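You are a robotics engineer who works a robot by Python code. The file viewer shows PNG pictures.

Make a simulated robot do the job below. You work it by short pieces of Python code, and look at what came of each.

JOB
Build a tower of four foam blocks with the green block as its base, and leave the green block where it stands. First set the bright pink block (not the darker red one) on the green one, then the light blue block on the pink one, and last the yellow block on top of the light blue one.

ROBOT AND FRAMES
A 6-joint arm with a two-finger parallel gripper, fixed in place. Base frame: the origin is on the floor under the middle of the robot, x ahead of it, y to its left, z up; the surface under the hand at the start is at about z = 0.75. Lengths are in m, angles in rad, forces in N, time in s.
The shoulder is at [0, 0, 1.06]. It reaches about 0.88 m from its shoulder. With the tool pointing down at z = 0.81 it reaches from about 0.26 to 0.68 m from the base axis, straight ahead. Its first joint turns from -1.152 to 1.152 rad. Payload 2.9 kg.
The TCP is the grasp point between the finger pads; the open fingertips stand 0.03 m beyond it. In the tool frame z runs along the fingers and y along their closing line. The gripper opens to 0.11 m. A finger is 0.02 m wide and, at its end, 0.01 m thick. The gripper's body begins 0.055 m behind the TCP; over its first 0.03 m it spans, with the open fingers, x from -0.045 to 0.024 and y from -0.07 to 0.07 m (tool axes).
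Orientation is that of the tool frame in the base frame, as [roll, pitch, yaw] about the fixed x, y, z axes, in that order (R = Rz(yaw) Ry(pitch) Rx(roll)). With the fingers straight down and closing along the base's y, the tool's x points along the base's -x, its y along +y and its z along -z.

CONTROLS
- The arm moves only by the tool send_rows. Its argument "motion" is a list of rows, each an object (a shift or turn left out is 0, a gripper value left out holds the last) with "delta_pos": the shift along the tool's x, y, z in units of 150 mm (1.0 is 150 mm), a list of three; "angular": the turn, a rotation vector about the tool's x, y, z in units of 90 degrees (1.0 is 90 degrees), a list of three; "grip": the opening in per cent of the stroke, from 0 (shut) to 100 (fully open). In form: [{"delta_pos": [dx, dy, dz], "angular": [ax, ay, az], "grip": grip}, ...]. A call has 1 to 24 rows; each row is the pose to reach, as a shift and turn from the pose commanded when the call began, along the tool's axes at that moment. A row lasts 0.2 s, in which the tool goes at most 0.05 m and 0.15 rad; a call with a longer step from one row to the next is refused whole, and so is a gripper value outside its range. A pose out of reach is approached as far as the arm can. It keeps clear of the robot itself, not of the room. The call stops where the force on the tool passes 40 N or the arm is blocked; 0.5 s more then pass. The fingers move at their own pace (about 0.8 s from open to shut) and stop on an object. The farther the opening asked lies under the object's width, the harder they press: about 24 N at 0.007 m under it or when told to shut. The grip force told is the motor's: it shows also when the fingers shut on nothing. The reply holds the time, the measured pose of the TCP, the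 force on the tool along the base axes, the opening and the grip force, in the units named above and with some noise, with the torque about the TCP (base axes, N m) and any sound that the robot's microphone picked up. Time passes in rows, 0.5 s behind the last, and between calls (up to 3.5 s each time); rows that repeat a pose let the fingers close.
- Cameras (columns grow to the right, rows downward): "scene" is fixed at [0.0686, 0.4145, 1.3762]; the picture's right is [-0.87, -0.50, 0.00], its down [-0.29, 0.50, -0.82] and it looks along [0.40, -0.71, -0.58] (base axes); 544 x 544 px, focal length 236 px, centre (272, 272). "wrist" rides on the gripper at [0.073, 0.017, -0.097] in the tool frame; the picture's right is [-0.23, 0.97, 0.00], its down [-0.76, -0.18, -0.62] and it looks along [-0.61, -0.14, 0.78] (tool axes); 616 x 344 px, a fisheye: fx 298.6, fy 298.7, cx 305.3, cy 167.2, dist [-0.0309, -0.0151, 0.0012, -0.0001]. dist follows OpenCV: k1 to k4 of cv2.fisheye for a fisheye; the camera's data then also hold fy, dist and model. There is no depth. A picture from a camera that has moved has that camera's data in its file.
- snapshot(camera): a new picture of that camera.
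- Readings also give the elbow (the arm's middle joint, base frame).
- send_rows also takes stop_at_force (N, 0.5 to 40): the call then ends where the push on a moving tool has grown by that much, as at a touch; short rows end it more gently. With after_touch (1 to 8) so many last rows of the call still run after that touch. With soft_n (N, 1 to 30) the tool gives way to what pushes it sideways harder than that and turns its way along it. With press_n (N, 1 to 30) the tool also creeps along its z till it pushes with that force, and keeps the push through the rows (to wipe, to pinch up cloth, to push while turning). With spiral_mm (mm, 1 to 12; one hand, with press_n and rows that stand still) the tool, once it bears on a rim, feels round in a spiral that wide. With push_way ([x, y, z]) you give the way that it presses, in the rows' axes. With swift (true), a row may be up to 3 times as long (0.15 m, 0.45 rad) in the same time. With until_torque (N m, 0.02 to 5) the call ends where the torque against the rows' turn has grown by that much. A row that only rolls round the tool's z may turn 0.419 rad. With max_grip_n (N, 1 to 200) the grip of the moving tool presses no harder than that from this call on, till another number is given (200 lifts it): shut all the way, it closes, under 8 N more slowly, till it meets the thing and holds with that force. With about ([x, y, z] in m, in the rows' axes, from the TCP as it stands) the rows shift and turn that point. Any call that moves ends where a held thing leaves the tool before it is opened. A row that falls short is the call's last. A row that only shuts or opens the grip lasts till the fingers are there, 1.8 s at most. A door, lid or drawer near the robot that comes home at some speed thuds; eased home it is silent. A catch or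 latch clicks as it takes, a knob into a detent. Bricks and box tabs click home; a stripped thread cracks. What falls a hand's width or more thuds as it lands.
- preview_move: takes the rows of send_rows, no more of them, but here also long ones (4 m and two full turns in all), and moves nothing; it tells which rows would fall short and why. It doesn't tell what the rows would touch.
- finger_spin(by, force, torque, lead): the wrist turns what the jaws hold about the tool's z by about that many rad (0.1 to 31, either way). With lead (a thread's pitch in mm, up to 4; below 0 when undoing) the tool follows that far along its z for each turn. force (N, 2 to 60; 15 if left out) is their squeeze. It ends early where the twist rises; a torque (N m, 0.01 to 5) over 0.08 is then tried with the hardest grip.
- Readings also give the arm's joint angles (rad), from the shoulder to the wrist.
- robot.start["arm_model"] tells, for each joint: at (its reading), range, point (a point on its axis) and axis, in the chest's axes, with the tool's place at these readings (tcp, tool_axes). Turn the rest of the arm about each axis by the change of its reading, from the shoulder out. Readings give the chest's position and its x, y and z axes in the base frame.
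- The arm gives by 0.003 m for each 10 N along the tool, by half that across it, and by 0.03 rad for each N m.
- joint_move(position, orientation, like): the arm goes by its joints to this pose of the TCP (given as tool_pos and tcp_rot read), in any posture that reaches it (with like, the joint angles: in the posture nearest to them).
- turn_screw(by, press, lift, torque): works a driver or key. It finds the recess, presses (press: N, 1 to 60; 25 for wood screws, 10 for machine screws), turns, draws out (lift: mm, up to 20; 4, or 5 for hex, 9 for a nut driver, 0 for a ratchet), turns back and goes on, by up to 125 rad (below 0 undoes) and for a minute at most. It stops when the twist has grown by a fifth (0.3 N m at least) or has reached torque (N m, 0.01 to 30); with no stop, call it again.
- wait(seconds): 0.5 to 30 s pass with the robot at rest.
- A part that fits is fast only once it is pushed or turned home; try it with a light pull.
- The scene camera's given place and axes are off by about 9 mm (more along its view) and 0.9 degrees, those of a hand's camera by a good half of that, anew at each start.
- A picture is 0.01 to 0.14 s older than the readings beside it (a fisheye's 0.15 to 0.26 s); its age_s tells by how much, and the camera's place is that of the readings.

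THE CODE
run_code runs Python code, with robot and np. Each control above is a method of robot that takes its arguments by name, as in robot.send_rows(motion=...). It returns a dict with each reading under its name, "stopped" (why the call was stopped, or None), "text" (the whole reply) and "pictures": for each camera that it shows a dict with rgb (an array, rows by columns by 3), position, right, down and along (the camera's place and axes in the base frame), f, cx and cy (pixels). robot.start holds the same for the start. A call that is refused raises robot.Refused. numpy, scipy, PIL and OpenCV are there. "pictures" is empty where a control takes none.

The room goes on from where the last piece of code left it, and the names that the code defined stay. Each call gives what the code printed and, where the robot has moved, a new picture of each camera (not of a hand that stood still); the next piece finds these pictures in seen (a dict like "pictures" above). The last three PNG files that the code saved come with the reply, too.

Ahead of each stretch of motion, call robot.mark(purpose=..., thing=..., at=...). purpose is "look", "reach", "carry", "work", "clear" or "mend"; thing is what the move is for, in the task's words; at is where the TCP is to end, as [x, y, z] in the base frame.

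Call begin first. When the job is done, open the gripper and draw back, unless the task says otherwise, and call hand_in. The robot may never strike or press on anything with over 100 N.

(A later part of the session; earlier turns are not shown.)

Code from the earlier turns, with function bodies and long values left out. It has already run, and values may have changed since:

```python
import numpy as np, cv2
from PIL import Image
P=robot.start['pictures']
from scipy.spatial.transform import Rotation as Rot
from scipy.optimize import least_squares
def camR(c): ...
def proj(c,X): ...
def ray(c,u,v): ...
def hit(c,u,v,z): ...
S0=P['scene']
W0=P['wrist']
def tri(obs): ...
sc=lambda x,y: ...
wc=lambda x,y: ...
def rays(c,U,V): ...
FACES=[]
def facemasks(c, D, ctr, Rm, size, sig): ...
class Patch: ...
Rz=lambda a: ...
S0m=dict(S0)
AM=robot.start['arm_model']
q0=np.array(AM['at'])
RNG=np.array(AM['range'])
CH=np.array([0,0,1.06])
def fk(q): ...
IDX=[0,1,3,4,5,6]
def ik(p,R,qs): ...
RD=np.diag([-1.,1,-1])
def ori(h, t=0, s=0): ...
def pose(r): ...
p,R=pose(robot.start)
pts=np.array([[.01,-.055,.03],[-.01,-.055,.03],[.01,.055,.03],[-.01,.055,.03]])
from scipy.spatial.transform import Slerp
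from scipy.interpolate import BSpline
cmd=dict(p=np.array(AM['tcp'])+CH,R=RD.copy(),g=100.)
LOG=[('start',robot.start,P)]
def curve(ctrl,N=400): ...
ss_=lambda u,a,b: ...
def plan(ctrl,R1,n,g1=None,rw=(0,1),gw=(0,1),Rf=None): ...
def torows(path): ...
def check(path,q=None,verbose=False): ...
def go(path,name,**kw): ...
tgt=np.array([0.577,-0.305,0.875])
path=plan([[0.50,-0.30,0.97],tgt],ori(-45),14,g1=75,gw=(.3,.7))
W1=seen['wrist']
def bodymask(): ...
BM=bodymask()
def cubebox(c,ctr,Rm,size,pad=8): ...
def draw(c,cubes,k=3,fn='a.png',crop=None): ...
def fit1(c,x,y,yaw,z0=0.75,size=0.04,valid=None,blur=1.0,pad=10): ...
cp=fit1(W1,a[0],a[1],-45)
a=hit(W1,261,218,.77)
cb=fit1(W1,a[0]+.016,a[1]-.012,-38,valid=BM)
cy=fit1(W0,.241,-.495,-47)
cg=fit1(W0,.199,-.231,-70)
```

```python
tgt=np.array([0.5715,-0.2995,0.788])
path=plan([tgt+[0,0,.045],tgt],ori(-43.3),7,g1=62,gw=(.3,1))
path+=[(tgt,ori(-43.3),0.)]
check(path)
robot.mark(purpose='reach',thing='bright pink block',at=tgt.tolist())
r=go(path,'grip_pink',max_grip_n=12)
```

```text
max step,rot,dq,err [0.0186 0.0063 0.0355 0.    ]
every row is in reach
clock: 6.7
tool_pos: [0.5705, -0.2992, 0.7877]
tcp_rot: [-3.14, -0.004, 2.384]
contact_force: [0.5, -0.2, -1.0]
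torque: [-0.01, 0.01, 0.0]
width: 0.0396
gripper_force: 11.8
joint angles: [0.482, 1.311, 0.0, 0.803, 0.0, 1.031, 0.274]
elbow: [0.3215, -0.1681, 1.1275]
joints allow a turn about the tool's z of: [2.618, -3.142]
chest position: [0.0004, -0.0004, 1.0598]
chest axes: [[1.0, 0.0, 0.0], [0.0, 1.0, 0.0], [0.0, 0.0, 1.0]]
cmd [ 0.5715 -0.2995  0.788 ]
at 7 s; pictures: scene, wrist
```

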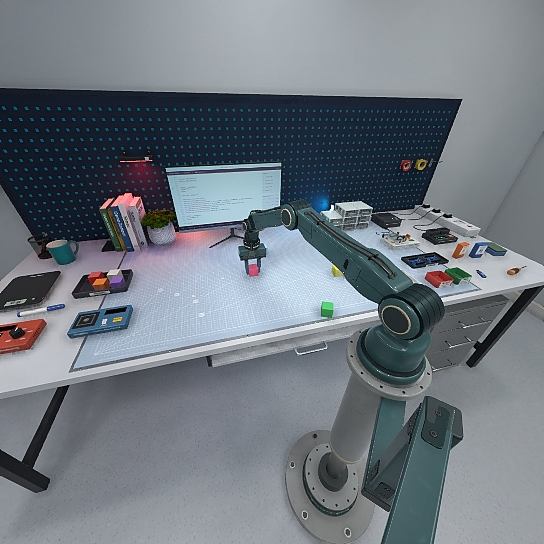

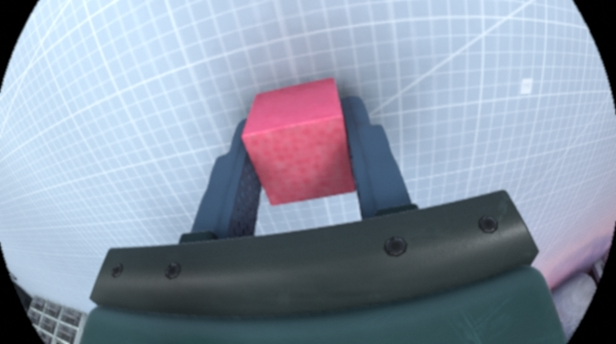

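```python
from scipy.ndimage import map_coordinates
def visedges(c,ctr,Rm,size):
    E={}
    for n,vs in FACES:
        V=vs*size/2@Rm.T+ctr; d=V.mean(0)-c['position']
        if (Rm@n)@d/np.linalg.norm(d)>=-0.02: continue
        for i in range(4):
            E[tuple(sorted([tuple(vs[i]),tuple(vs[(i+1)%4])]))]=1
    return [np.array(e) for e in E]
def edgepts(c,ctr,Rm,size,rng=3.,valid=None,minG=3):
    I=np.asarray(c['rgb']).astype(float); out=[]
    ts=np.arange(-rng-1,rng+1.01,.25)
    for e in visedges(c,ctr,Rm,size):
        uv=proj(c,e*size/2@Rm.T+ctr); L=np.linalg.norm(uv[0]-uv[1])
        if L<8: continue
        for f in np.linspace(.15,.85,max(2,int(L/4))):
            l=e[0]+(e[1]-e[0])*f; a,b=proj(c,np.array([l,l+(e[1]-e[0])*.01])*size/2@Rm.T+ctr)
            t=(b-a)/np.linalg.norm(b-a); n=np.array([-t[1],t[0]]); Q=a+ts[:,None]*n
            if Q.min()<0 or Q[:,0].max()>I.shape[1]-1 or Q[:,1].max()>I.shape[0]-1: continue
            if valid is not None and not valid[Q[:,1].round().astype(int),Q[:,0].round().astype(int)].all(): continue
            pr=np.stack([map_coordinates(I[...,k],[Q[:,1],Q[:,0]],order=1) for k in range(3)],1)
            g=np.linalg.norm(pr[8:]-pr[:-8],axis=1)/2; tt=ts[4:-4]; j=g.argmax()
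            if g[j]<minG or j in(0,len(g)-1): continue
            w=np.clip(g-0.75*g[j],0,None)*(np.abs(tt-tt[j])<2); out.append((l,a+n*(w@tt)/w.sum(),n))
    return [np.array(x) for x in zip(*out)]
def eres(c,E,ctr,Rm,size): return ((proj(c,E[0]*size/2@Rm.T+ctr)-E[1])*E[2]).sum(1)
def efit(c,ctr,yaw,size=.04,freez=True,valid=None,R0=np.eye(3),rngs=(6,3,2.5)):
    p=np.r_[ctr,np.radians(yaw)]; z=ctr[2]
    mk=lambda p:(np.array([p[0],p[1],p[2] if freez else z]),R0@Rz(p[3]),size)
    for rng in rngs:
        E=edgepts(c,*mk(p),rng,valid)
        r=least_squares(lambda p:eres(c,E,*mk(p)),p,loss='cauchy',f_scale=.5,x_scale=[.001,.001,.001,.03]);p=r.x
    print(mk(p)[0].round(4),np.degrees(p[3]).round(1),'n',len(r.fun),'med',np.median(np.abs(r.fun)).round(2)); return mk(p),E
W2=seen['wrist'];S2=seen['scene']
cp1,Ep1=efit(W1,cp[0],-43); efit(W1,np.r_[cp[0][:2],.77],-43,freez=False)
cp2,Ep2=efit(W2,np.array([.5705,-.2995,.77]),-43)
p,R=pose(r); print('in tool',R.T@(cp2[0]-p))
cb1,Eb1=efit(W1,np.array([.631,-.474,.77]),-36,freez=False,valid=BM)
cy0,Ey0=efit(W0,cy[0],-49); cg0,Eg0=efit(W0,cg[0],-69)
draw(W2,[cp2]);draw(W1,[cp1,cb1],fn='b.png')
```

```text
[ 0.5712 -0.3008  0.7641] -43.1 n 75 med 0.12
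[ 0.5701 -0.2995  0.77  ] -42.9 n 77 med 0.96
[ 0.5697 -0.3008  0.767 ] -43.7 n 120 med 0.27
in tool [-0.00060551 -0.0016547   0.02070416]
[ 0.6284 -0.471   0.77  ] -34.6 n 27 med 0.29
[ 0.2445 -0.501   0.7623] -50.5 n 46 med 0.14
[ 0.1993 -0.2315  0.7657] -69.8 n 24 med 0.09
at 7 s; pictures: a.png, b.png
```

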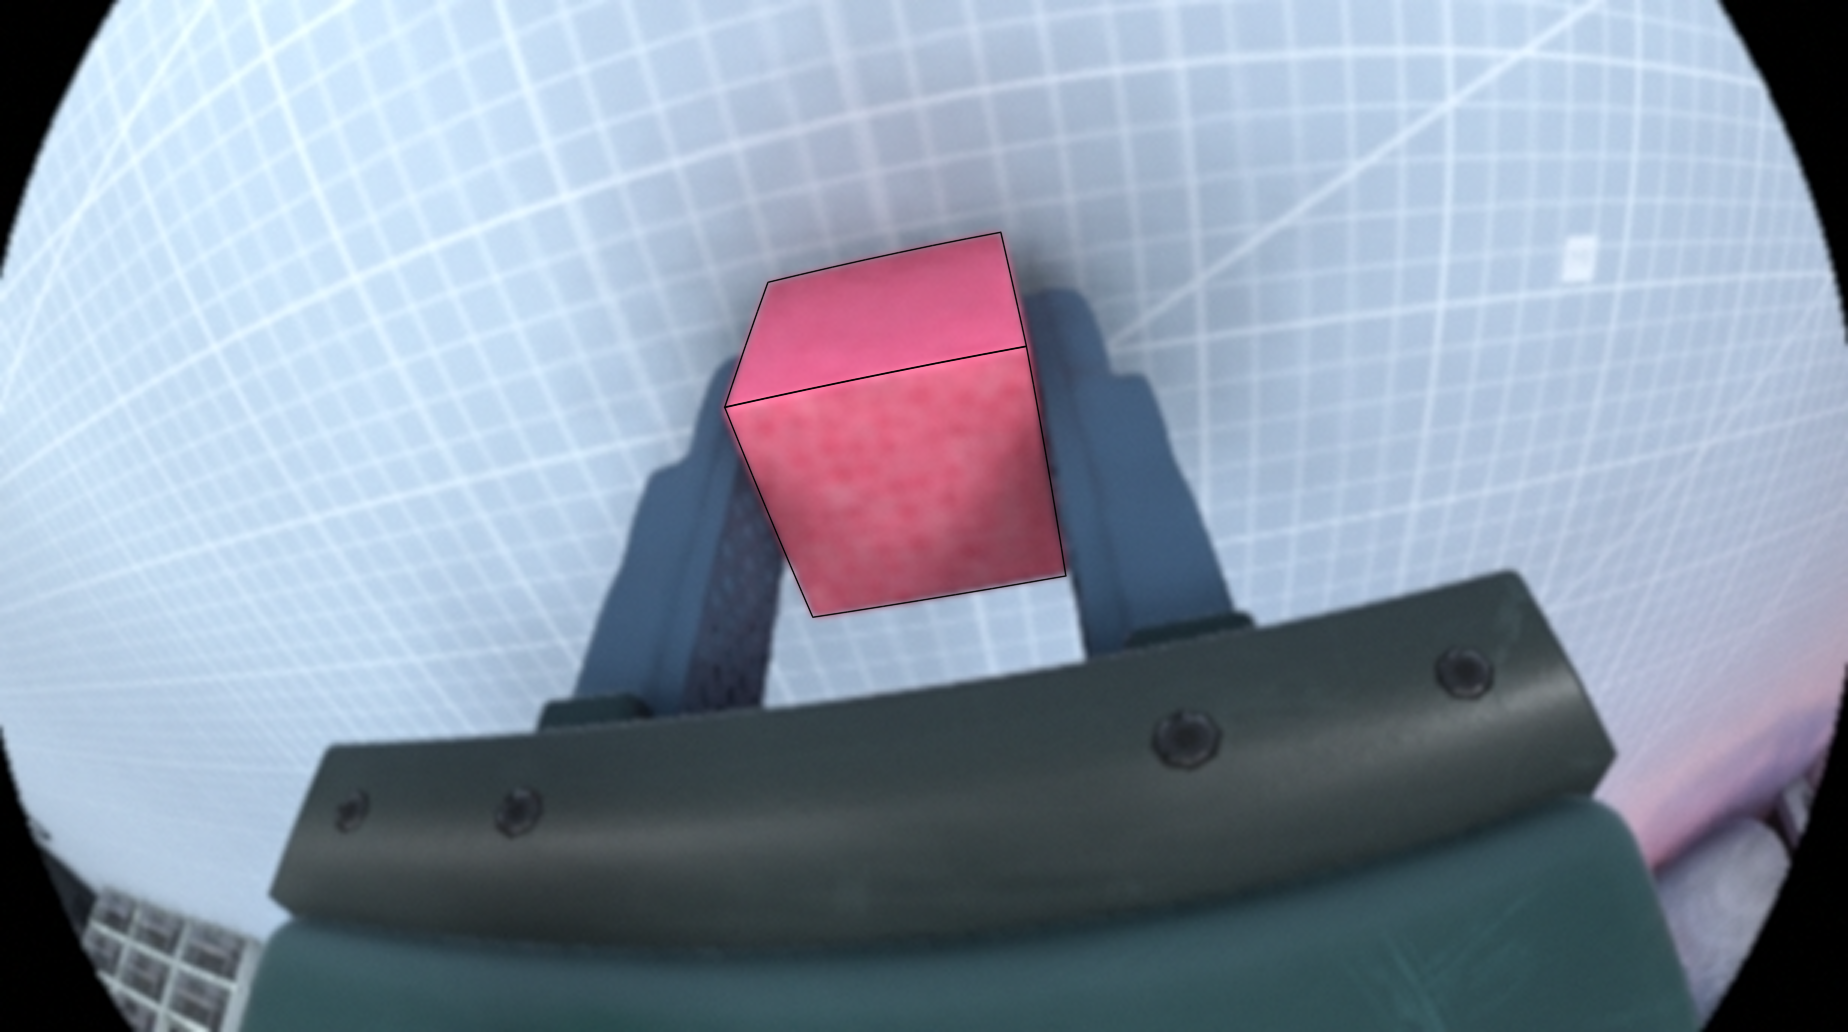

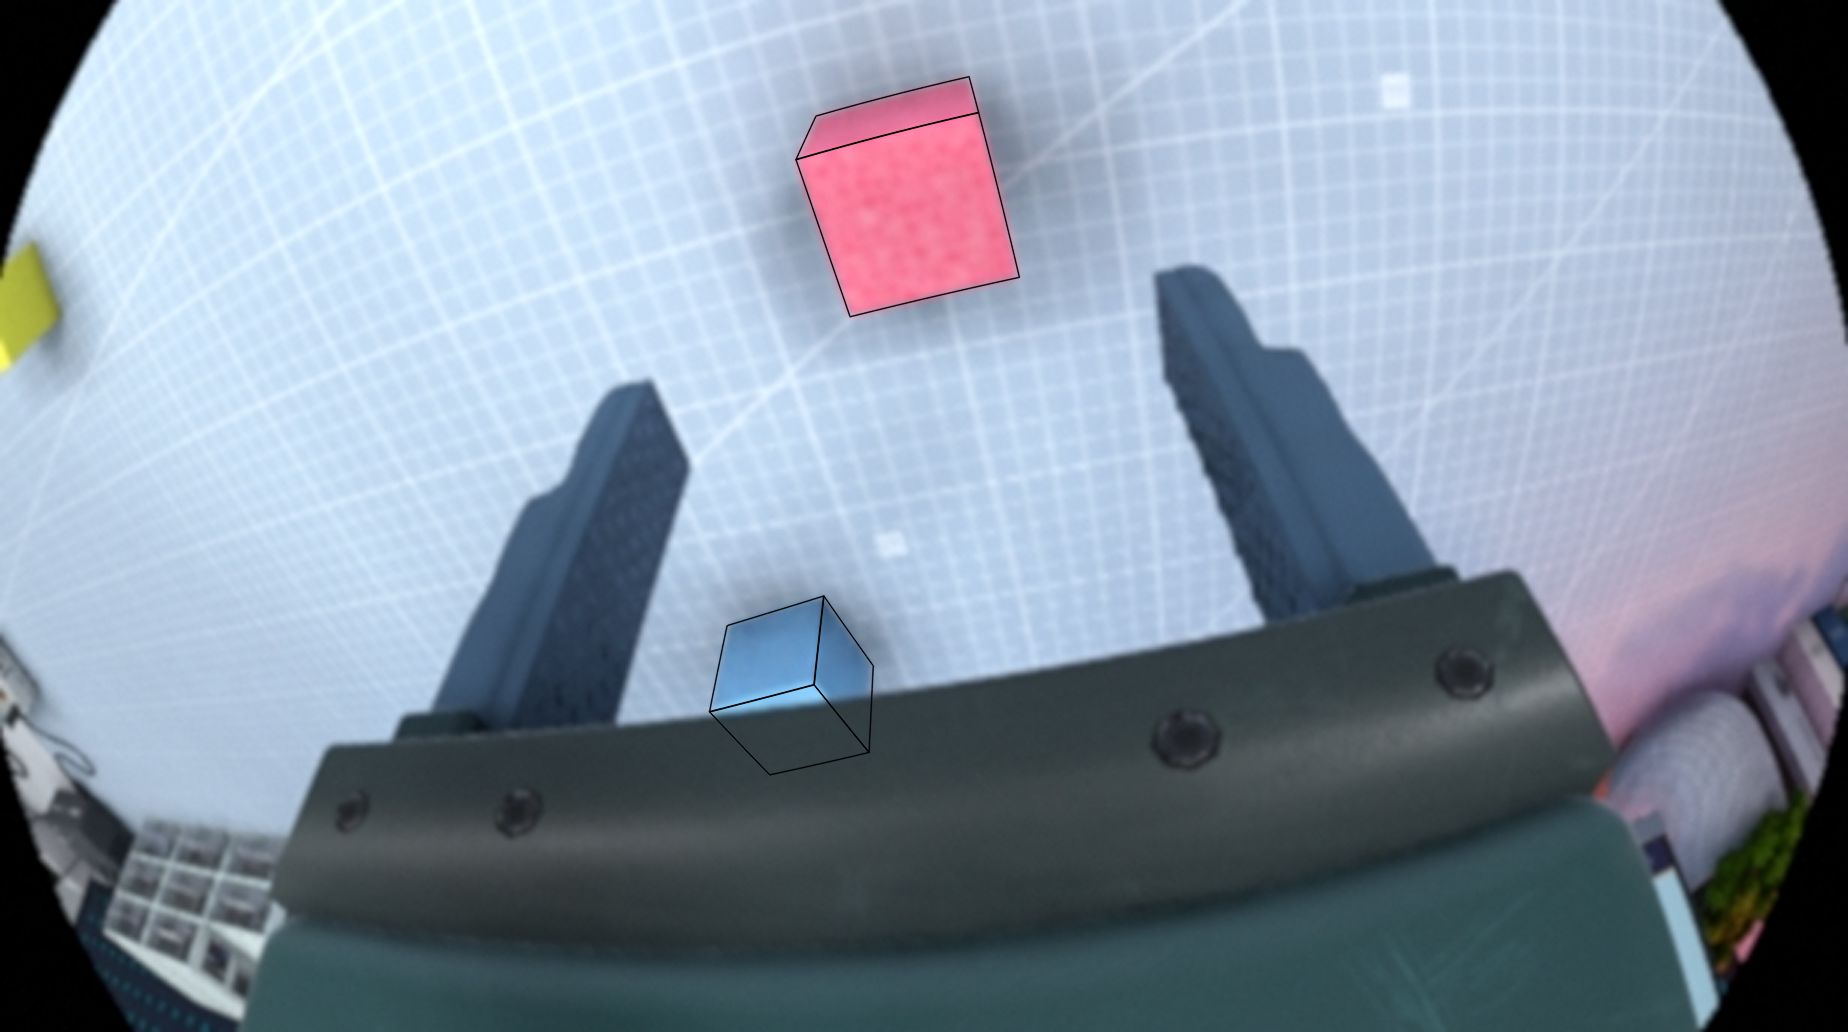

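```python
G=np.array([0.2015,-0.2315])
tgt=np.r_[G,0.85]
path=plan([cmd['p']+[0,0,.08],np.r_[(cmd['p'][:2]+G)/2,0.90],tgt+[0,0,.045],tgt],ori(-69.5),17,rw=(.15,.85))
check(path)
robot.mark(purpose='carry',thing='bright pink block onto the green block',at=[*G.tolist(),0.828])
r=go(path,'over_green')
```

```text
max step,rot,dq,err [0.04   0.0575 0.1773 0.    ]
every row is in reach
clock: 10.6
tool_pos: [0.2012, -0.2325, 0.8495]
tcp_rot: [-3.137, 0.001, 1.929]
contact_force: [0.3, 0.4, -1.0]
torque: [0.05, -0.01, 0.03]
width: 0.0396
gripper_force: 11.9
joint angles: [0.855, 0.569, 0.0, 2.393, 0.003, 0.18, 0.358]
elbow: [0.1452, -0.1686, 1.3542]
joints allow a turn about the tool's z of: [2.618, -3.316]
chest position: [0.0004, -0.0004, 1.0598]
chest axes: [[1.0, 0.0, 0.0], [0.0, 1.0, 0.0], [0.0, 0.0, 1.0]]
cmd [ 0.2015 -0.2315  0.85  ]
at 11 s; pictures: scene, wrist
```

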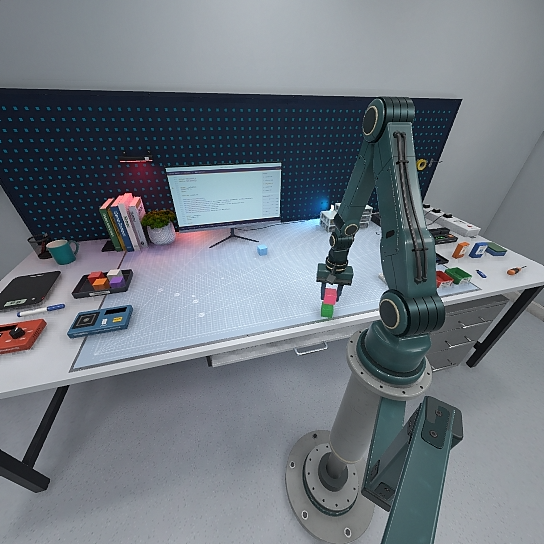

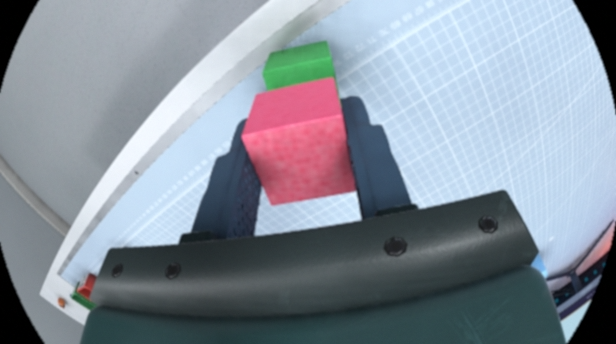

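```python
W3=seen['wrist'];S3=seen['scene'];p,R=pose(r)
def notcube(c,cube,grow=2):
    V=np.vstack([v for n,v in FACES])*cube[2]/2@cube[1].T+cube[0]
    m=np.zeros(c['rgb'].shape[:2],np.uint8); cv2.fillConvexPoly(m,cv2.convexHull(proj(c,V).round().astype(np.int32)),1)
    return cv2.dilate(m,np.ones((2*grow+1,)*2,np.uint8))==0
cp3,Ep3=efit(W3,p+R@[-.0006,-.0016,.0207],-69.5)
vm=notcube(W3,cp3)
cg3,Eg3=efit(W3,np.array([.1995,-.2315,.767]),-69.5,valid=vm)
cg3b,_=efit(W3,np.array([.1995,-.2315,.767]),-69.5,valid=vm,freez=False)
draw(W3,[cp3,cg3b],k=5,crop=(200,20,420,230))
```

```text
[ 0.1999 -0.2343  0.8284] -69.4 n 120 med 0.32
[ 0.1999 -0.2314  0.7639] -69.2 n 44 med 0.32
[ 0.2001 -0.2305  0.767 ] -68.1 n 44 med 0.3
at 11 s; pictures: a.png
```

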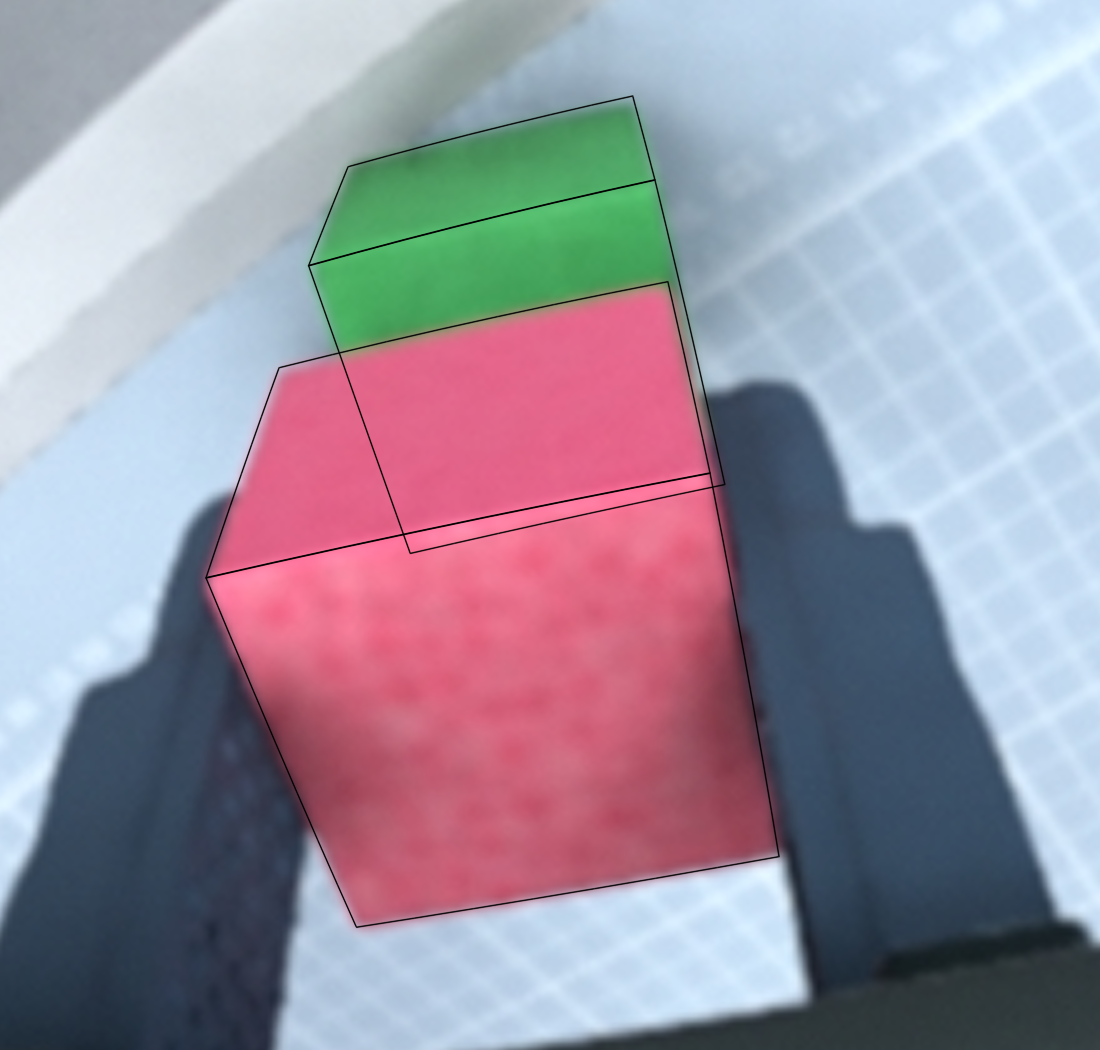

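```python
tgt=np.array([0.2015,-0.2286,0.8265])
path=plan([tgt+[0,0,.012],tgt],ori(-69.4),7)
robot.mark(purpose='carry',thing='bright pink block onto the green block',at=tgt.tolist())
r=go(path,'set_pink',stop_at_force=3)
```

```text
clock: 12.8
tool_pos: [0.2015, -0.227, 0.8276]
tcp_rot: [-3.137, 0.001, 1.929]
contact_force: [0.0, -0.1, 2.1]
torque: [0.07, -0.02, 0.0]
width: 0.0396
gripper_force: 12.1
joint angles: [0.846, 0.641, 0.0, 2.396, 0.002, 0.108, 0.367]
elbow: [0.163, -0.1822, 1.3365]
joints allow a turn about the tool's z of: [2.618, -3.316]
chest position: [0.0004, -0.0004, 1.0598]
chest axes: [[1.0, 0.0, 0.0], [0.0, 1.0, 0.0], [0.0, 0.0, 1.0]]
stopped in row 7: the force on the tool changed by as much as was asked; the commanded pose now lies on the row's line, as far along as the tool got
cmd [ 0.2015 -0.227   0.8276]
at 13 s; pictures: scene, wrist
```

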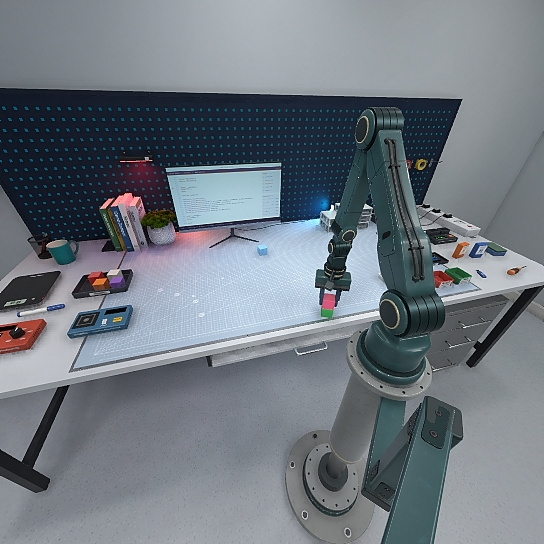

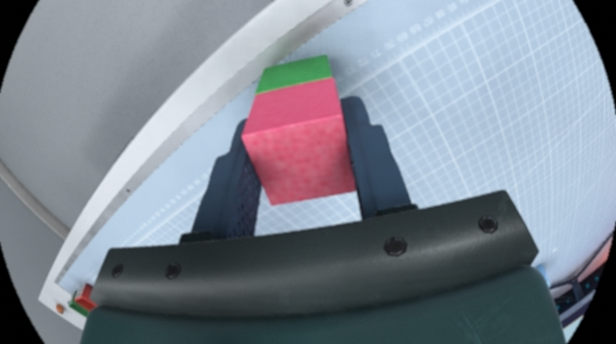

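```python
W4=seen['wrist'];S4=seen['scene'];p,R=pose(r)
cp4,Ep4=efit(W4,p+R@[-.0006,-.0016,.0207],-69.5)
vm=notcube(W4,cp4)
cg4,Eg4=efit(W4,np.array([.1995,-.2315,cp4[0][2]-.04]),-69.5,valid=vm,freez=False)
draw(W4,[],k=5,crop=(200,20,420,230))
cmd['p']=np.array([0.2015,-0.2286,0.8272]);cmd['R']=ori(-69.4)
B=np.array([.631,-.473,.77])
for t in(28,30,32,35,38):
    Rb=ori(-35,t); pb=B-0.019*Rb[:,2]
    q,e=ik(pb,Rb,q0);print(t,pb.round(3),q.round(2),round(e,4),robot.preview_move(motion=torows([(cmd['p']+[0,0,.07],cmd['R'],70),(pb-.06*Rb[:,2],Rb,70),(pb,Rb,70)]))['text'])
for h in(-69.4,20.6,110.6,-159.4):
    Rb=ori(h,34);q,e=ik(np.array([.2015,-.229,.85])-0.019*Rb[:,2],Rb,q0);print(h,q.round(2),round(e,4))
```

```text
[ 0.2006 -0.2304  0.8072] -69.3 n 119 med 0.25
[ 0.1999 -0.231   0.7672] -69.0 n 26 med 0.08
28 [ 0.624 -0.468  0.787] [ 0.65  1.63  0.    0.17 -0.03  0.82 -0.02] 0.0074 would fall short: row 3 (row 3: the arm is stretched; short by 0.013 m and 0.0 rad; no clear posture reaches the last pose from here; it does with the tool turned by [-0.297, -0.436, 0.0] rad about the base axes)
30 [ 0.623 -0.468  0.786] [ 0.65  1.64  0.    0.17 -0.03  0.8  -0.01] 0.0027 every row is in reach
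32 [ 0.623 -0.467  0.786] [ 0.65  1.57  0.    0.34 -0.03  0.67 -0.02] 0.0 every row is in reach
35 [ 0.622 -0.467  0.786] [ 0.65  1.49  0.    0.53 -0.03  0.51 -0.02] 0.0 every row is in reach
38 [ 0.621 -0.466  0.785] [ 0.65  1.45  0.    0.65 -0.03  0.38 -0.02] 0.0 every row is in reach
-69.4 [ 0.51  0.59  0.    2.57  0.4  -0.3   0.79] 0.0438
20.6 [ 1.12  0.57  0.    2.48 -0.4   0.03 -1.44] 0.0496
110.6 [ 0.98  0.76  0.    1.98 -0.23  0.97 -2.77] 0.0
-159.4 [0.45 0.71 0.   2.18 0.52 0.62 2.1 ] 0.0
at 13 s; pictures: scene, wrist, a.png
```

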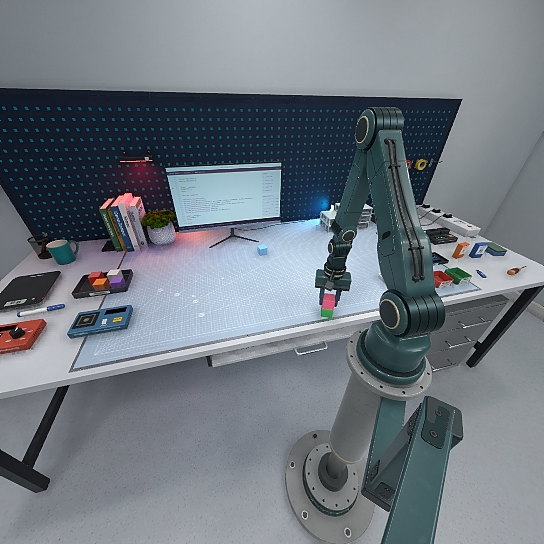

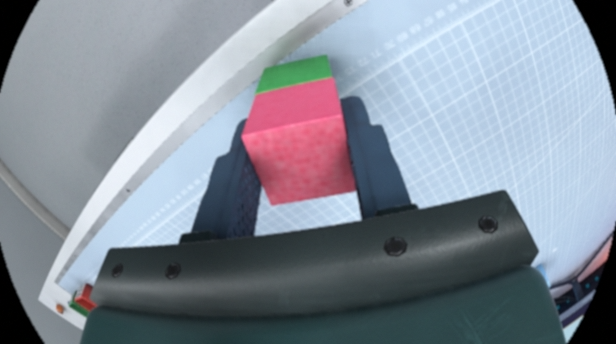

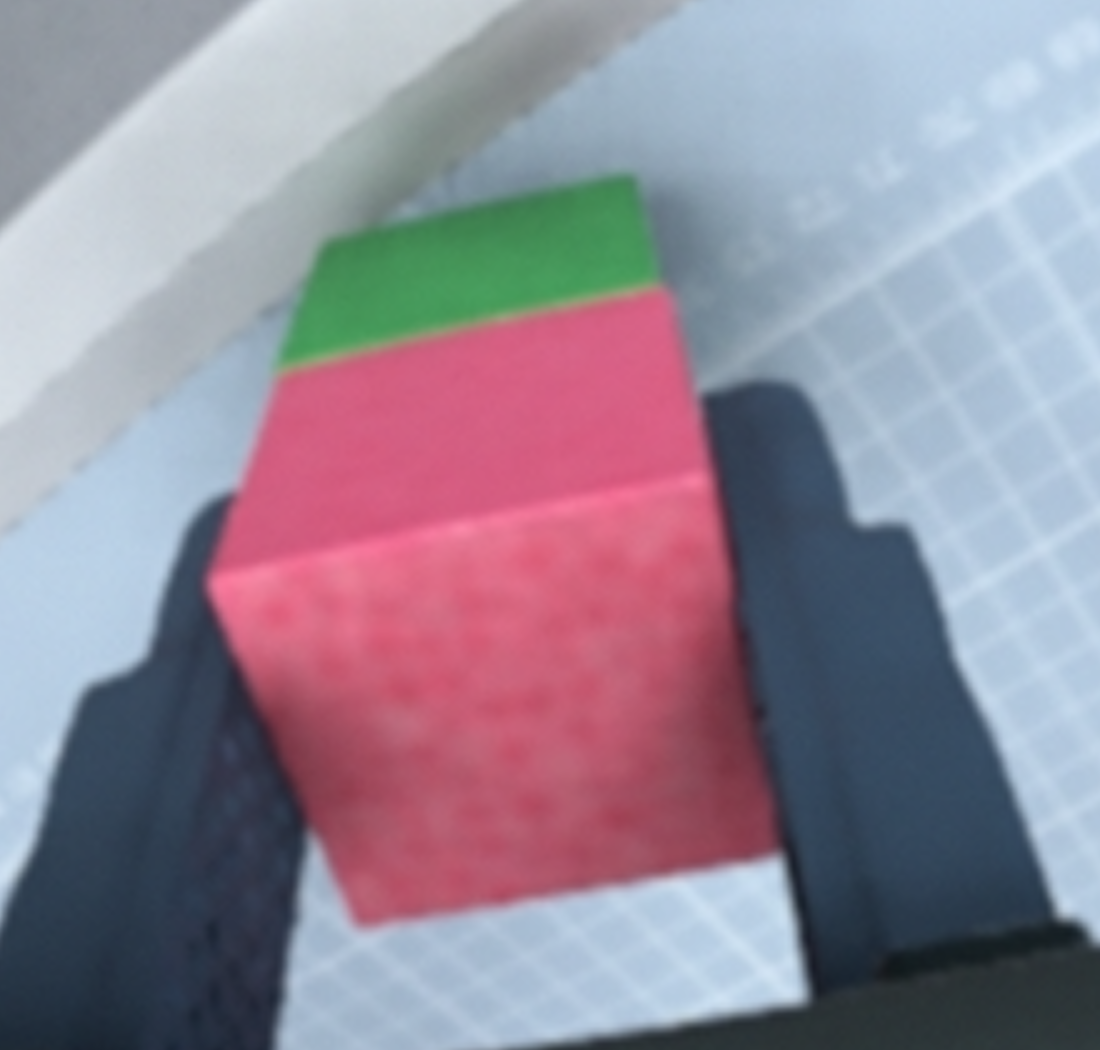

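```python
robot.mark(purpose='clear',thing='bright pink block',at=cmd['p'].tolist())
r=go([(cmd['p'],cmd['R'],70.)],'open_pink')
Rb=ori(-35,35); pb=B-0.019*Rb[:,2]; pre=pb-0.065*Rb[:,2]
path=plan([cmd['p']+[0,0,.11],np.array([.42,-.335,.94]),pre-0.07*Rb[:,2],pre],Rb,19,rw=(.25,.95))
check(path,verbose=True)
```

```text
clock: 13.6
tool_pos: [0.2015, -0.2269, 0.8276]
tcp_rot: [-3.139, -0.001, 1.929]
contact_force: [0.1, 0.1, -0.1]
mean force: [0.05, -0.16, -0.16]
torque: [0.02, -0.02, 0.01]
width: 0.0765
gripper_force: 0.1
joint angles: [0.846, 0.641, 0.0, 2.396, 0.002, 0.108, 0.367]
elbow: [0.163, -0.1822, 1.3365]
joints allow a turn about the tool's z of: [2.618, -3.316]
chest position: [0.0004, -0.0004, 1.0598]
chest axes: [[1.0, 0.0, 0.0], [0.0, 1.0, 0.0], [0.0, 0.0, 1.0]]
cmd [ 0.2015 -0.2286  0.8272]
[ 0.202 -0.229  0.832] [ 0.85  0.63  0.    2.4  -0.    0.12  0.36] [0.004 0.    0.012 0.   ] 70
[ 0.202 -0.229  0.844] [ 0.85  0.59  0.    2.4  -0.    0.16  0.36] [0.012 0.    0.041 0.   ] 70
[ 0.205 -0.23   0.863] [ 0.84  0.53  0.    2.39 -0.    0.23  0.37] [0.02  0.    0.069 0.   ] 70
[ 0.213 -0.234  0.887] [ 0.83  0.46  0.    2.36 -0.    0.32  0.38] [0.026 0.    0.097 0.   ] 70
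[ 0.23  -0.243  0.911] [0.81 0.42 0.   2.29 0.   0.44 0.4 ] [0.031 0.001 0.112 0.   ] 70
[ 0.257 -0.256  0.929] [0.78 0.42 0.   2.19 0.   0.52 0.41] [0.035 0.02  0.098 0.   ] 70
[ 0.291 -0.272  0.937] [0.75 0.45 0.   2.08 0.01 0.56 0.42] [0.038 0.044 0.108 0.   ] 70
[ 0.328 -0.29   0.939] [0.72 0.51 0.   1.97 0.02 0.57 0.4 ] [0.041 0.063 0.11  0.   ] 70
[ 0.365 -0.309  0.938] [0.69 0.57 0.   1.86 0.03 0.57 0.37] [0.042 0.077 0.112 0.   ] 70
[ 0.403 -0.329  0.935] [0.67 0.64 0.   1.75 0.04 0.55 0.32] [0.043 0.088 0.114 0.   ] 70
[ 0.44  -0.349  0.93 ] [0.65 0.71 0.   1.63 0.04 0.52 0.27] [0.042 0.094 0.115 0.   ] 70
[ 0.475 -0.37   0.922] [0.65 0.79 0.   1.52 0.04 0.49 0.21] [0.041 0.096 0.115 0.   ] 70
[ 0.506 -0.389  0.912] [0.64 0.87 0.   1.4  0.03 0.45 0.15] [0.038 0.093 0.113 0.   ] 70
[ 0.533 -0.407  0.898] [0.64 0.95 0.   1.3  0.02 0.42 0.09] [0.035 0.086 0.107 0.   ] 70
[ 0.555 -0.421  0.882] [0.65 1.03 0.   1.2  0.   0.38 0.05] [0.031 0.075 0.097 0.   ] 70
[ 0.572 -0.432  0.866] [ 0.65  1.1   0.    1.12 -0.01  0.35  0.01] [0.026 0.059 0.082 0.   ] 70
[ 0.583 -0.44   0.852] [ 0.65  1.16  0.    1.05 -0.02  0.33 -0.02] [0.02  0.039 0.066 0.   ] 70
[ 0.589 -0.444  0.842] [ 0.65  1.2   0.    1.   -0.03  0.33 -0.03] [0.012 0.015 0.049 0.   ] 70
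[ 0.592 -0.445  0.839] [ 0.65  1.21  0.    0.98 -0.03  0.34 -0.03] [0.004 0.    0.021 0.   ] 70
max step,rot,dq,err [0.0428 0.0956 0.1149 0.    ]
every row is in reach
at 14 s; pictures: scene, wrist
```

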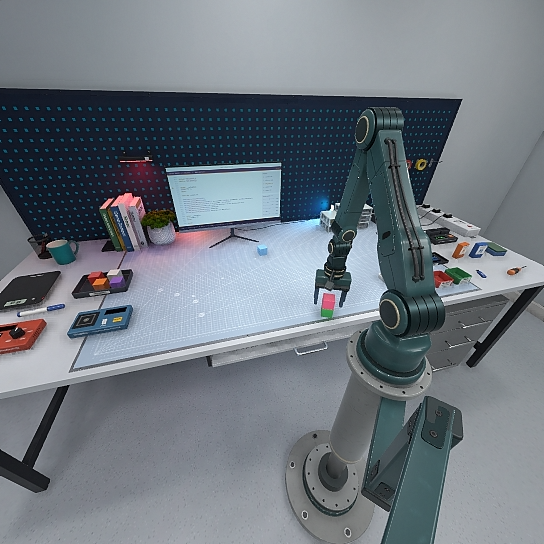

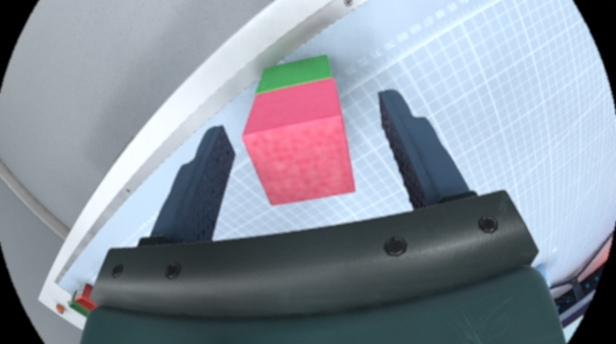

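```python
W5=seen['wrist'];S5=seen['scene']
robot.mark(purpose='reach',thing='light blue block',at=pb.tolist())
r=go(path,'pre_blue')
```

```text
clock: 17.7
tool_pos: [0.5924, -0.4442, 0.8394]
tcp_rot: [3.141, 0.608, 2.534]
contact_force: [-0.5, -0.5, 0.4]
torque: [0.02, 0.0, -0.02]
width: 0.0765
gripper_force: 0.0
joint angles: [0.653, 1.211, 0.0, 0.979, -0.026, 0.342, -0.028]
elbow: [0.2795, -0.218, 1.162]
joints allow a turn about the tool's z of: [2.967, -2.967]
chest position: [0.0004, -0.0004, 1.0598]
chest axes: [[1.0, 0.0, 0.0], [0.0, 1.0, 0.0], [0.0, 0.0, 1.0]]
cmd [ 0.5915 -0.4454  0.8388]
at 18 s; pictures: scene, wrist
```

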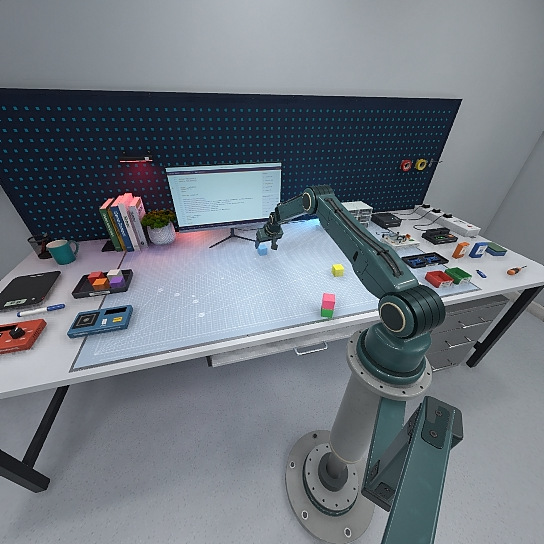

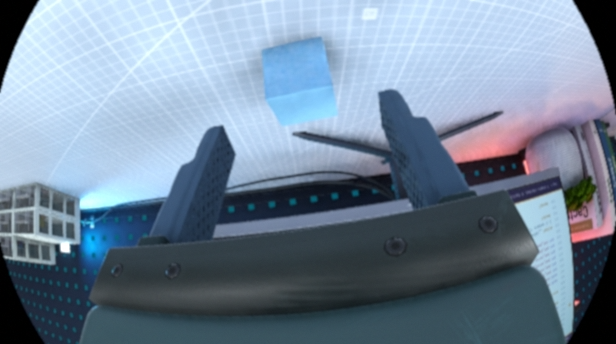

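```python
W6=seen['wrist'];S6=seen['scene'];p,R=pose(r)
cb6,Eb6=efit(W6,np.array([.631,-.473,.769]),-35,rngs=(6,4,3,2.5))
cb6b,_=efit(W6,np.array([*cb6[0][:2],.768]),-35,freez=False)
print('in tool',R.T@(cb6[0]-p))
efit(W1,np.array([.631,-.474,.767]),-36,freez=False,valid=BM)
cp5,Ep5=efit(W5,cp4[0],-69.5)
draw(W6,[cb6],k=6,crop=(220,10,400,160))
```

```text
[ 0.6321 -0.4764  0.766 ] -35.5 n 84 med 0.28
[ 0.6293 -0.4737  0.768 ] -34.9 n 87 med 0.62
in tool [ 0.00010961 -0.00387601  0.08939412]
[ 0.6295 -0.4738  0.767 ] -34.8 n 29 med 0.23
[ 0.2006 -0.2305  0.8074] -69.3 n 123 med 0.13
at 18 s; pictures: a.png
```

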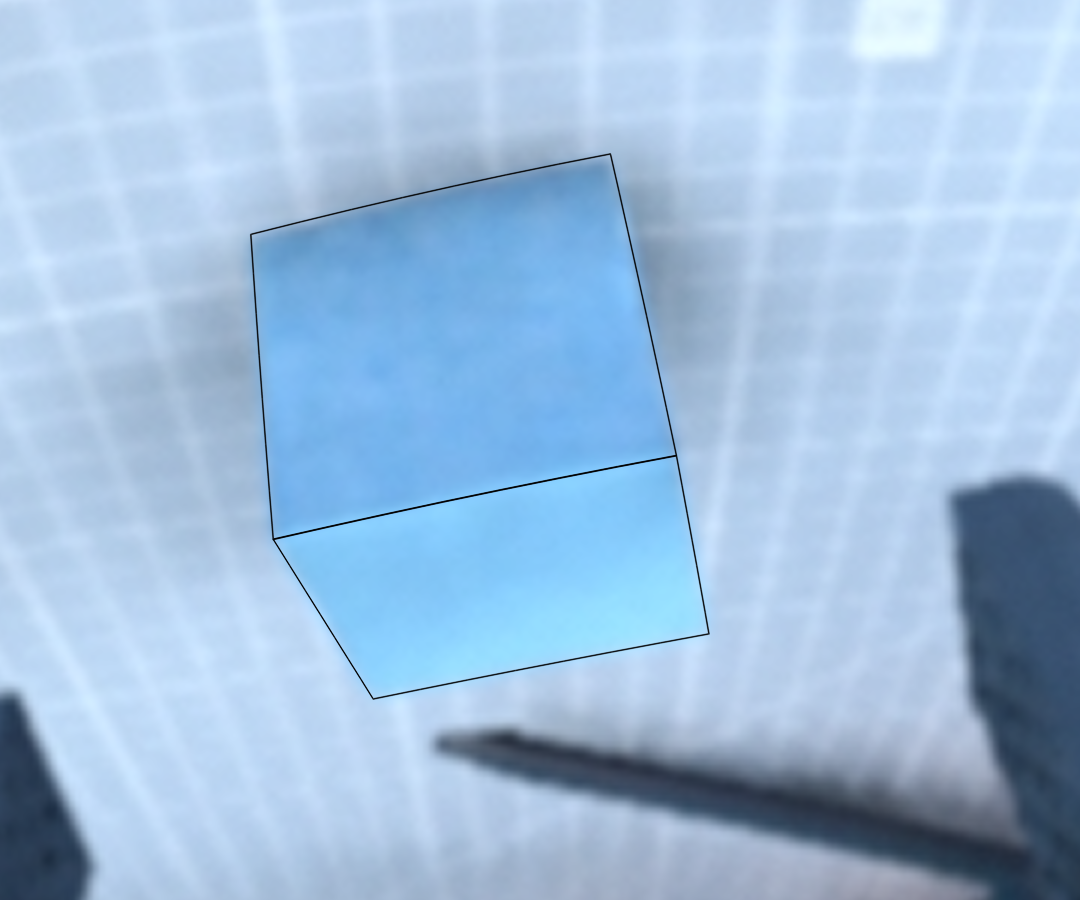

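```python
Rb=ori(-35.2,35); B=np.array([.6318,-.4745,.77]); pb=B-0.019*Rb[:,2]
def trap(u,a,b,ramp=.22):
    x=np.clip((u-a)/(b-a),0,1);v=1/(1-ramp)
    return v*x*x/(2*ramp) if x<ramp else (1-v*(1-x)**2/(2*ramp) if x>1-ramp else v*(x-ramp/2))
T=np.array([0.2015,-0.2298])
def carry_blue(off):
    Rt=ori(-159.2,35); hv=np.r_[T,0.85+0.022]-Rt@off
    return plan([cmd['p']+[-.025,.018,.08],np.r_[(cmd['p'][:2]+hv[:2])/2,0.96],hv+[0,0,.05],hv],Rt,24,Rf=lambda u:ori(-35.2+(-159.2+35.2)*trap(u,.12,.94),35))
sv=dict(cmd);cmd.update(p=pb,R=Rb)
q,e=ik(pb,Rb,r['joint angles']);print(q.round(2),e);worst=e
for p_,R_,g_ in carry_blue(np.array([0,0,.019])):
    q,e=ik(p_,R_,q);worst=max(worst,e);print(p_.round(3),q.round(2),round(e,4))
cmd.update(sv)
path=plan([pb-0.035*Rb[:,2],pb],Rb,6,g1=62,gw=(.3,1))+[(pb,Rb,0.)]
check(path)
if worst<1e-3:
    robot.mark(purpose='reach',thing='light blue block',at=pb.tolist())
    r=go(path,'grip_blue',max_grip_n=12)
```

```text
[ 0.65  1.5   0.    0.51 -0.02  0.52 -0.02] 4.199100162091766e-12
[ 0.622 -0.468  0.788] [ 0.65  1.49  0.    0.53 -0.02  0.51 -0.02] 0.0
[ 0.619 -0.466  0.796] [ 0.65  1.45  0.    0.6  -0.02  0.49 -0.02] 0.0
[ 0.615 -0.462  0.808] [ 0.65  1.39  0.    0.69 -0.02  0.45 -0.02] 0.0
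[ 0.607 -0.457  0.823] [ 0.65  1.31  0.    0.81 -0.01  0.41 -0.01] 0.0
[ 0.596 -0.451  0.84 ] [0.64 1.23 0.   0.93 0.03 0.37 0.03] 0.0
[ 0.581 -0.442  0.858] [0.62 1.15 0.   1.06 0.09 0.33 0.1 ] 0.0
[ 0.563 -0.431  0.876] [0.59 1.07 0.   1.18 0.18 0.3  0.2 ] 0.0
[ 0.541 -0.418  0.892] [0.56 0.99 0.   1.29 0.28 0.29 0.32] 0.0
[ 0.517 -0.404  0.908] [0.52 0.92 0.   1.39 0.37 0.3  0.44] 0.0
[ 0.49  -0.389  0.921] [0.49 0.86 0.   1.48 0.46 0.32 0.57] 0.0
[ 0.461 -0.372  0.933] [0.46 0.8  0.   1.57 0.54 0.35 0.69] 0.0
[ 0.432 -0.355  0.942] [0.43 0.75 0.   1.66 0.61 0.39 0.82] 0.0
[ 0.402 -0.338  0.947] [0.41 0.7  0.   1.74 0.66 0.44 0.95] 0.0
[ 0.372 -0.32   0.95 ] [0.39 0.66 0.   1.81 0.7  0.49 1.09] 0.0
[ 0.343 -0.303  0.951] [0.38 0.63 0.   1.88 0.73 0.54 1.22] 0.0
[ 0.315 -0.287  0.949] [0.37 0.61 0.   1.95 0.74 0.59 1.36] 0.0
[ 0.289 -0.272  0.945] [0.37 0.59 0.   2.   0.73 0.64 1.5 ] 0.0
[ 0.266 -0.258  0.94 ] [0.38 0.58 0.   2.05 0.71 0.69 1.65] 0.0
[ 0.245 -0.246  0.932] [0.39 0.58 0.   2.09 0.68 0.72 1.78] 0.0
[ 0.229 -0.236  0.922] [0.41 0.59 0.   2.13 0.64 0.73 1.9 ] 0.0
[ 0.218 -0.23   0.91 ] [0.43 0.61 0.   2.16 0.6  0.72 1.99] 0.0
[ 0.213 -0.227  0.899] [0.43 0.63 0.   2.17 0.57 0.71 2.04] 0.0
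[ 0.212 -0.226  0.89 ] [0.44 0.65 0.   2.17 0.56 0.69 2.06] 0.0
[ 0.212 -0.226  0.888] [0.44 0.66 0.   2.17 0.56 0.68 2.07] 0.0
max step,rot,dq,err [0.0159 0.0008 0.1164 0.    ]
every row is in reach
clock: 20.7
tool_pos: [0.6211, -0.4683, 0.7868]
tcp_rot: [-3.136, 0.61, 2.527]
contact_force: [0.4, -1.0, -0.8]
torque: [-0.01, 0.01, 0.02]
width: 0.0394
gripper_force: 11.9
joint angles: [0.649, 1.489, 0.0, 0.532, -0.016, 0.51, -0.021]
elbow: [0.2954, -0.2222, 1.0607]
joints allow a turn about the tool's z of: [2.967, -2.967]
chest position: [0.0004, -0.0004, 1.0598]
chest axes: [[1.0, 0.0, 0.0], [0.0, 1.0, 0.0], [0.0, 0.0, 1.0]]
cmd [ 0.6229 -0.4682  0.7856]
at 21 s; pictures: scene, wrist
```

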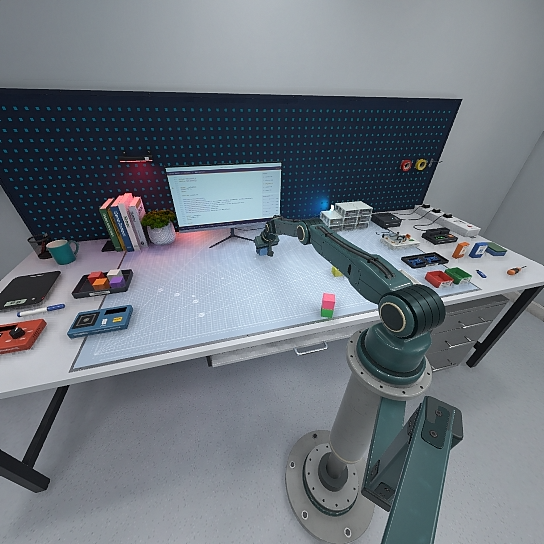

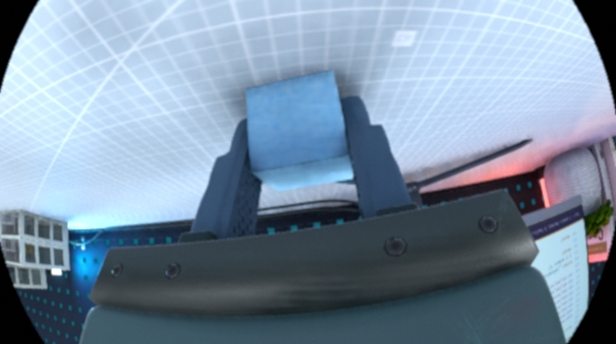

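```python
W7=seen['wrist'];p,R=pose(r)
cb7,Eb7=efit(W7,np.array([.631,-.476,.767]),-35)
offb=R.T@(cb7[0]-p);print('in tool',offb); Rb_in=R.T@cb7[1]
draw(W7,[cb7],k=5,crop=(200,30,420,230))
path=carry_blue(np.array([0.0,0,.0205]))
check(path)
```

```text
[ 0.6323 -0.4743  0.7676] -35.3 n 122 med 0.38
in tool [0.00067323 0.00169993 0.02297674]
max step,rot,dq,err [0.0351 0.141  0.142  0.    ]
every row is in reach
at 21 s; pictures: scene, wrist, a.png
```

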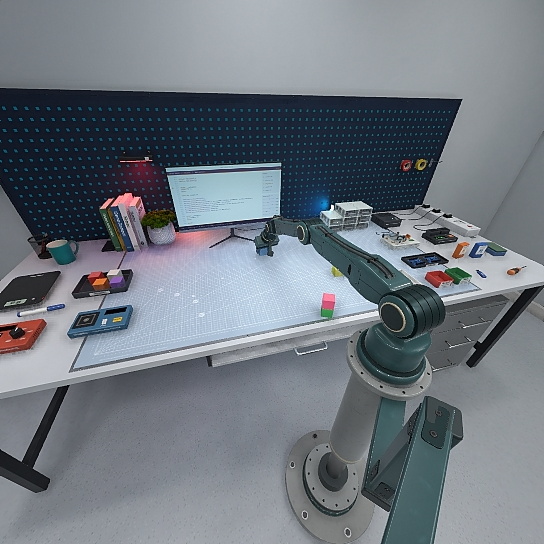

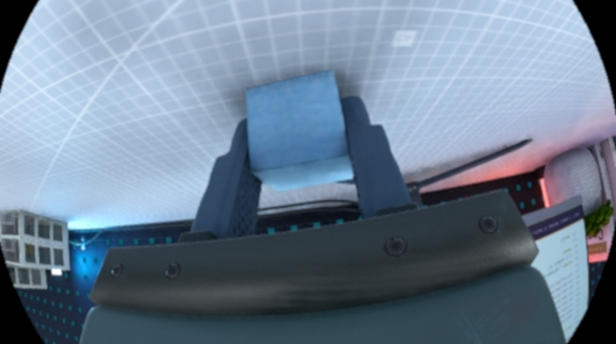

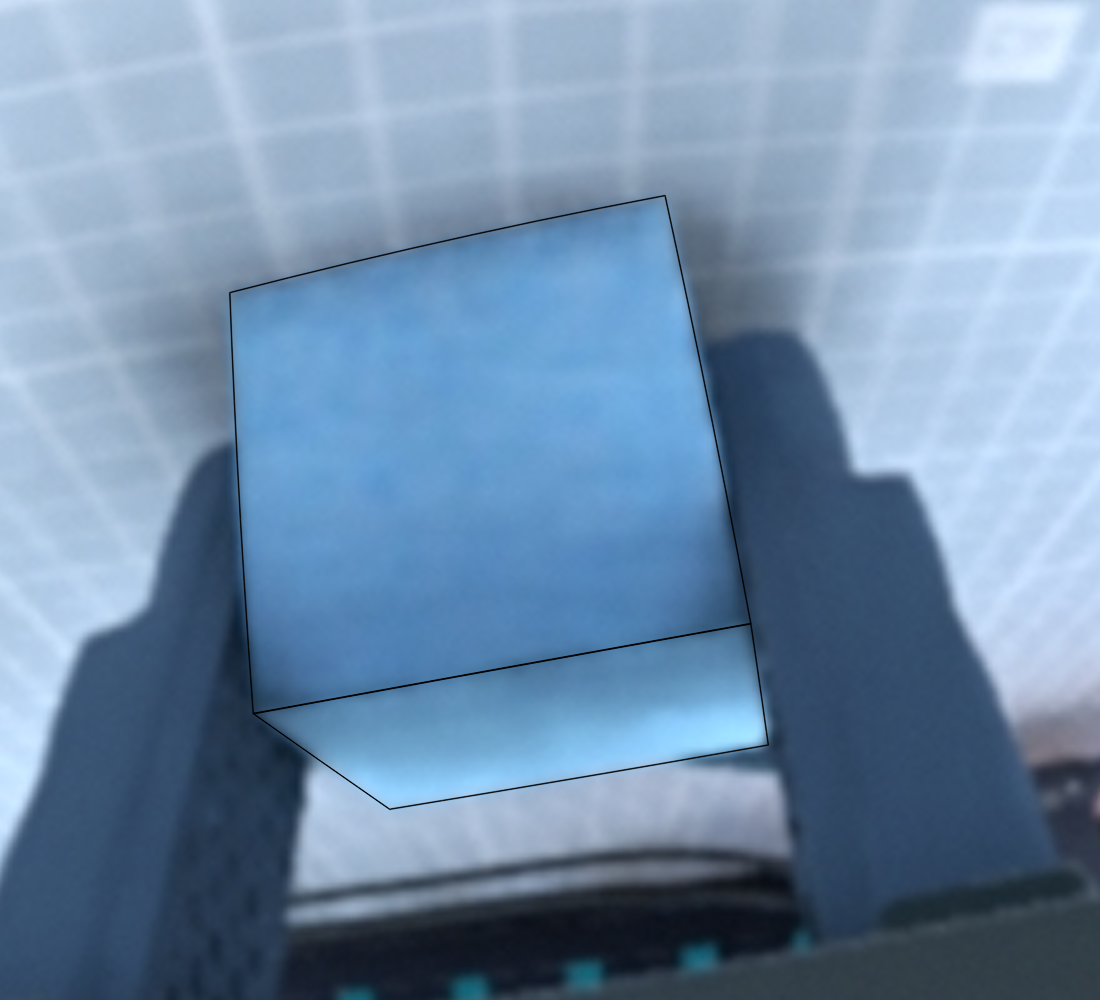

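```python
p0_,R0_=pose(robot.start); Rct=R0_.T@camR(W0).T; pct=R0_.T@(W0['position']-p0_)
def campose(c):
    R=camR(c).T@Rct.T; return c['position']-R@pct,R
for c in(W1,W2,W3,W4,W5,W6,W7,seen['wrist']): print(campose(c)[0].round(4))
p,R=campose(W7); offb=R.T@(cb7[0]-p);Rb_in=R.T@cb7[1];print(offb)
robot.mark(purpose='carry',thing='light blue block onto the pink block',at=(path[-1][0]-[0,0,.022]).tolist())
r=go(path,'over_pink_tower')
```

```text
[ 0.5754 -0.3048  0.873 ]
[ 0.5692 -0.298   0.7881]
[ 0.2007 -0.2321  0.8492]
[ 0.2013 -0.2282  0.828 ]
[ 0.2013 -0.2282  0.828 ]
[ 0.5915 -0.4443  0.8388]
[ 0.6224 -0.4656  0.7852]
[ 0.6224 -0.4656  0.7852]
[-0.00070555 -0.00124269  0.02196973]
clock: 25.8
tool_pos: [0.2117, -0.2239, 0.8895]
tcp_rot: [-3.141, 0.616, 0.366]
contact_force: [0.6, 0.0, -0.3]
torque: [-0.04, 0.02, -0.01]
width: 0.0394
gripper_force: 11.9
joint angles: [0.431, 0.656, 0.0, 2.175, 0.564, 0.688, 2.065]
elbow: [0.2235, -0.1071, 1.3317]
joints allow a turn about the tool's z of: [0.873, -5.061]
chest position: [0.0004, -0.0004, 1.0598]
chest axes: [[1.0, 0.0, 0.0], [0.0, 1.0, 0.0], [0.0, 0.0, 1.0]]
cmd [ 0.2125 -0.2256  0.8888]
at 26 s; pictures: scene, wrist
```

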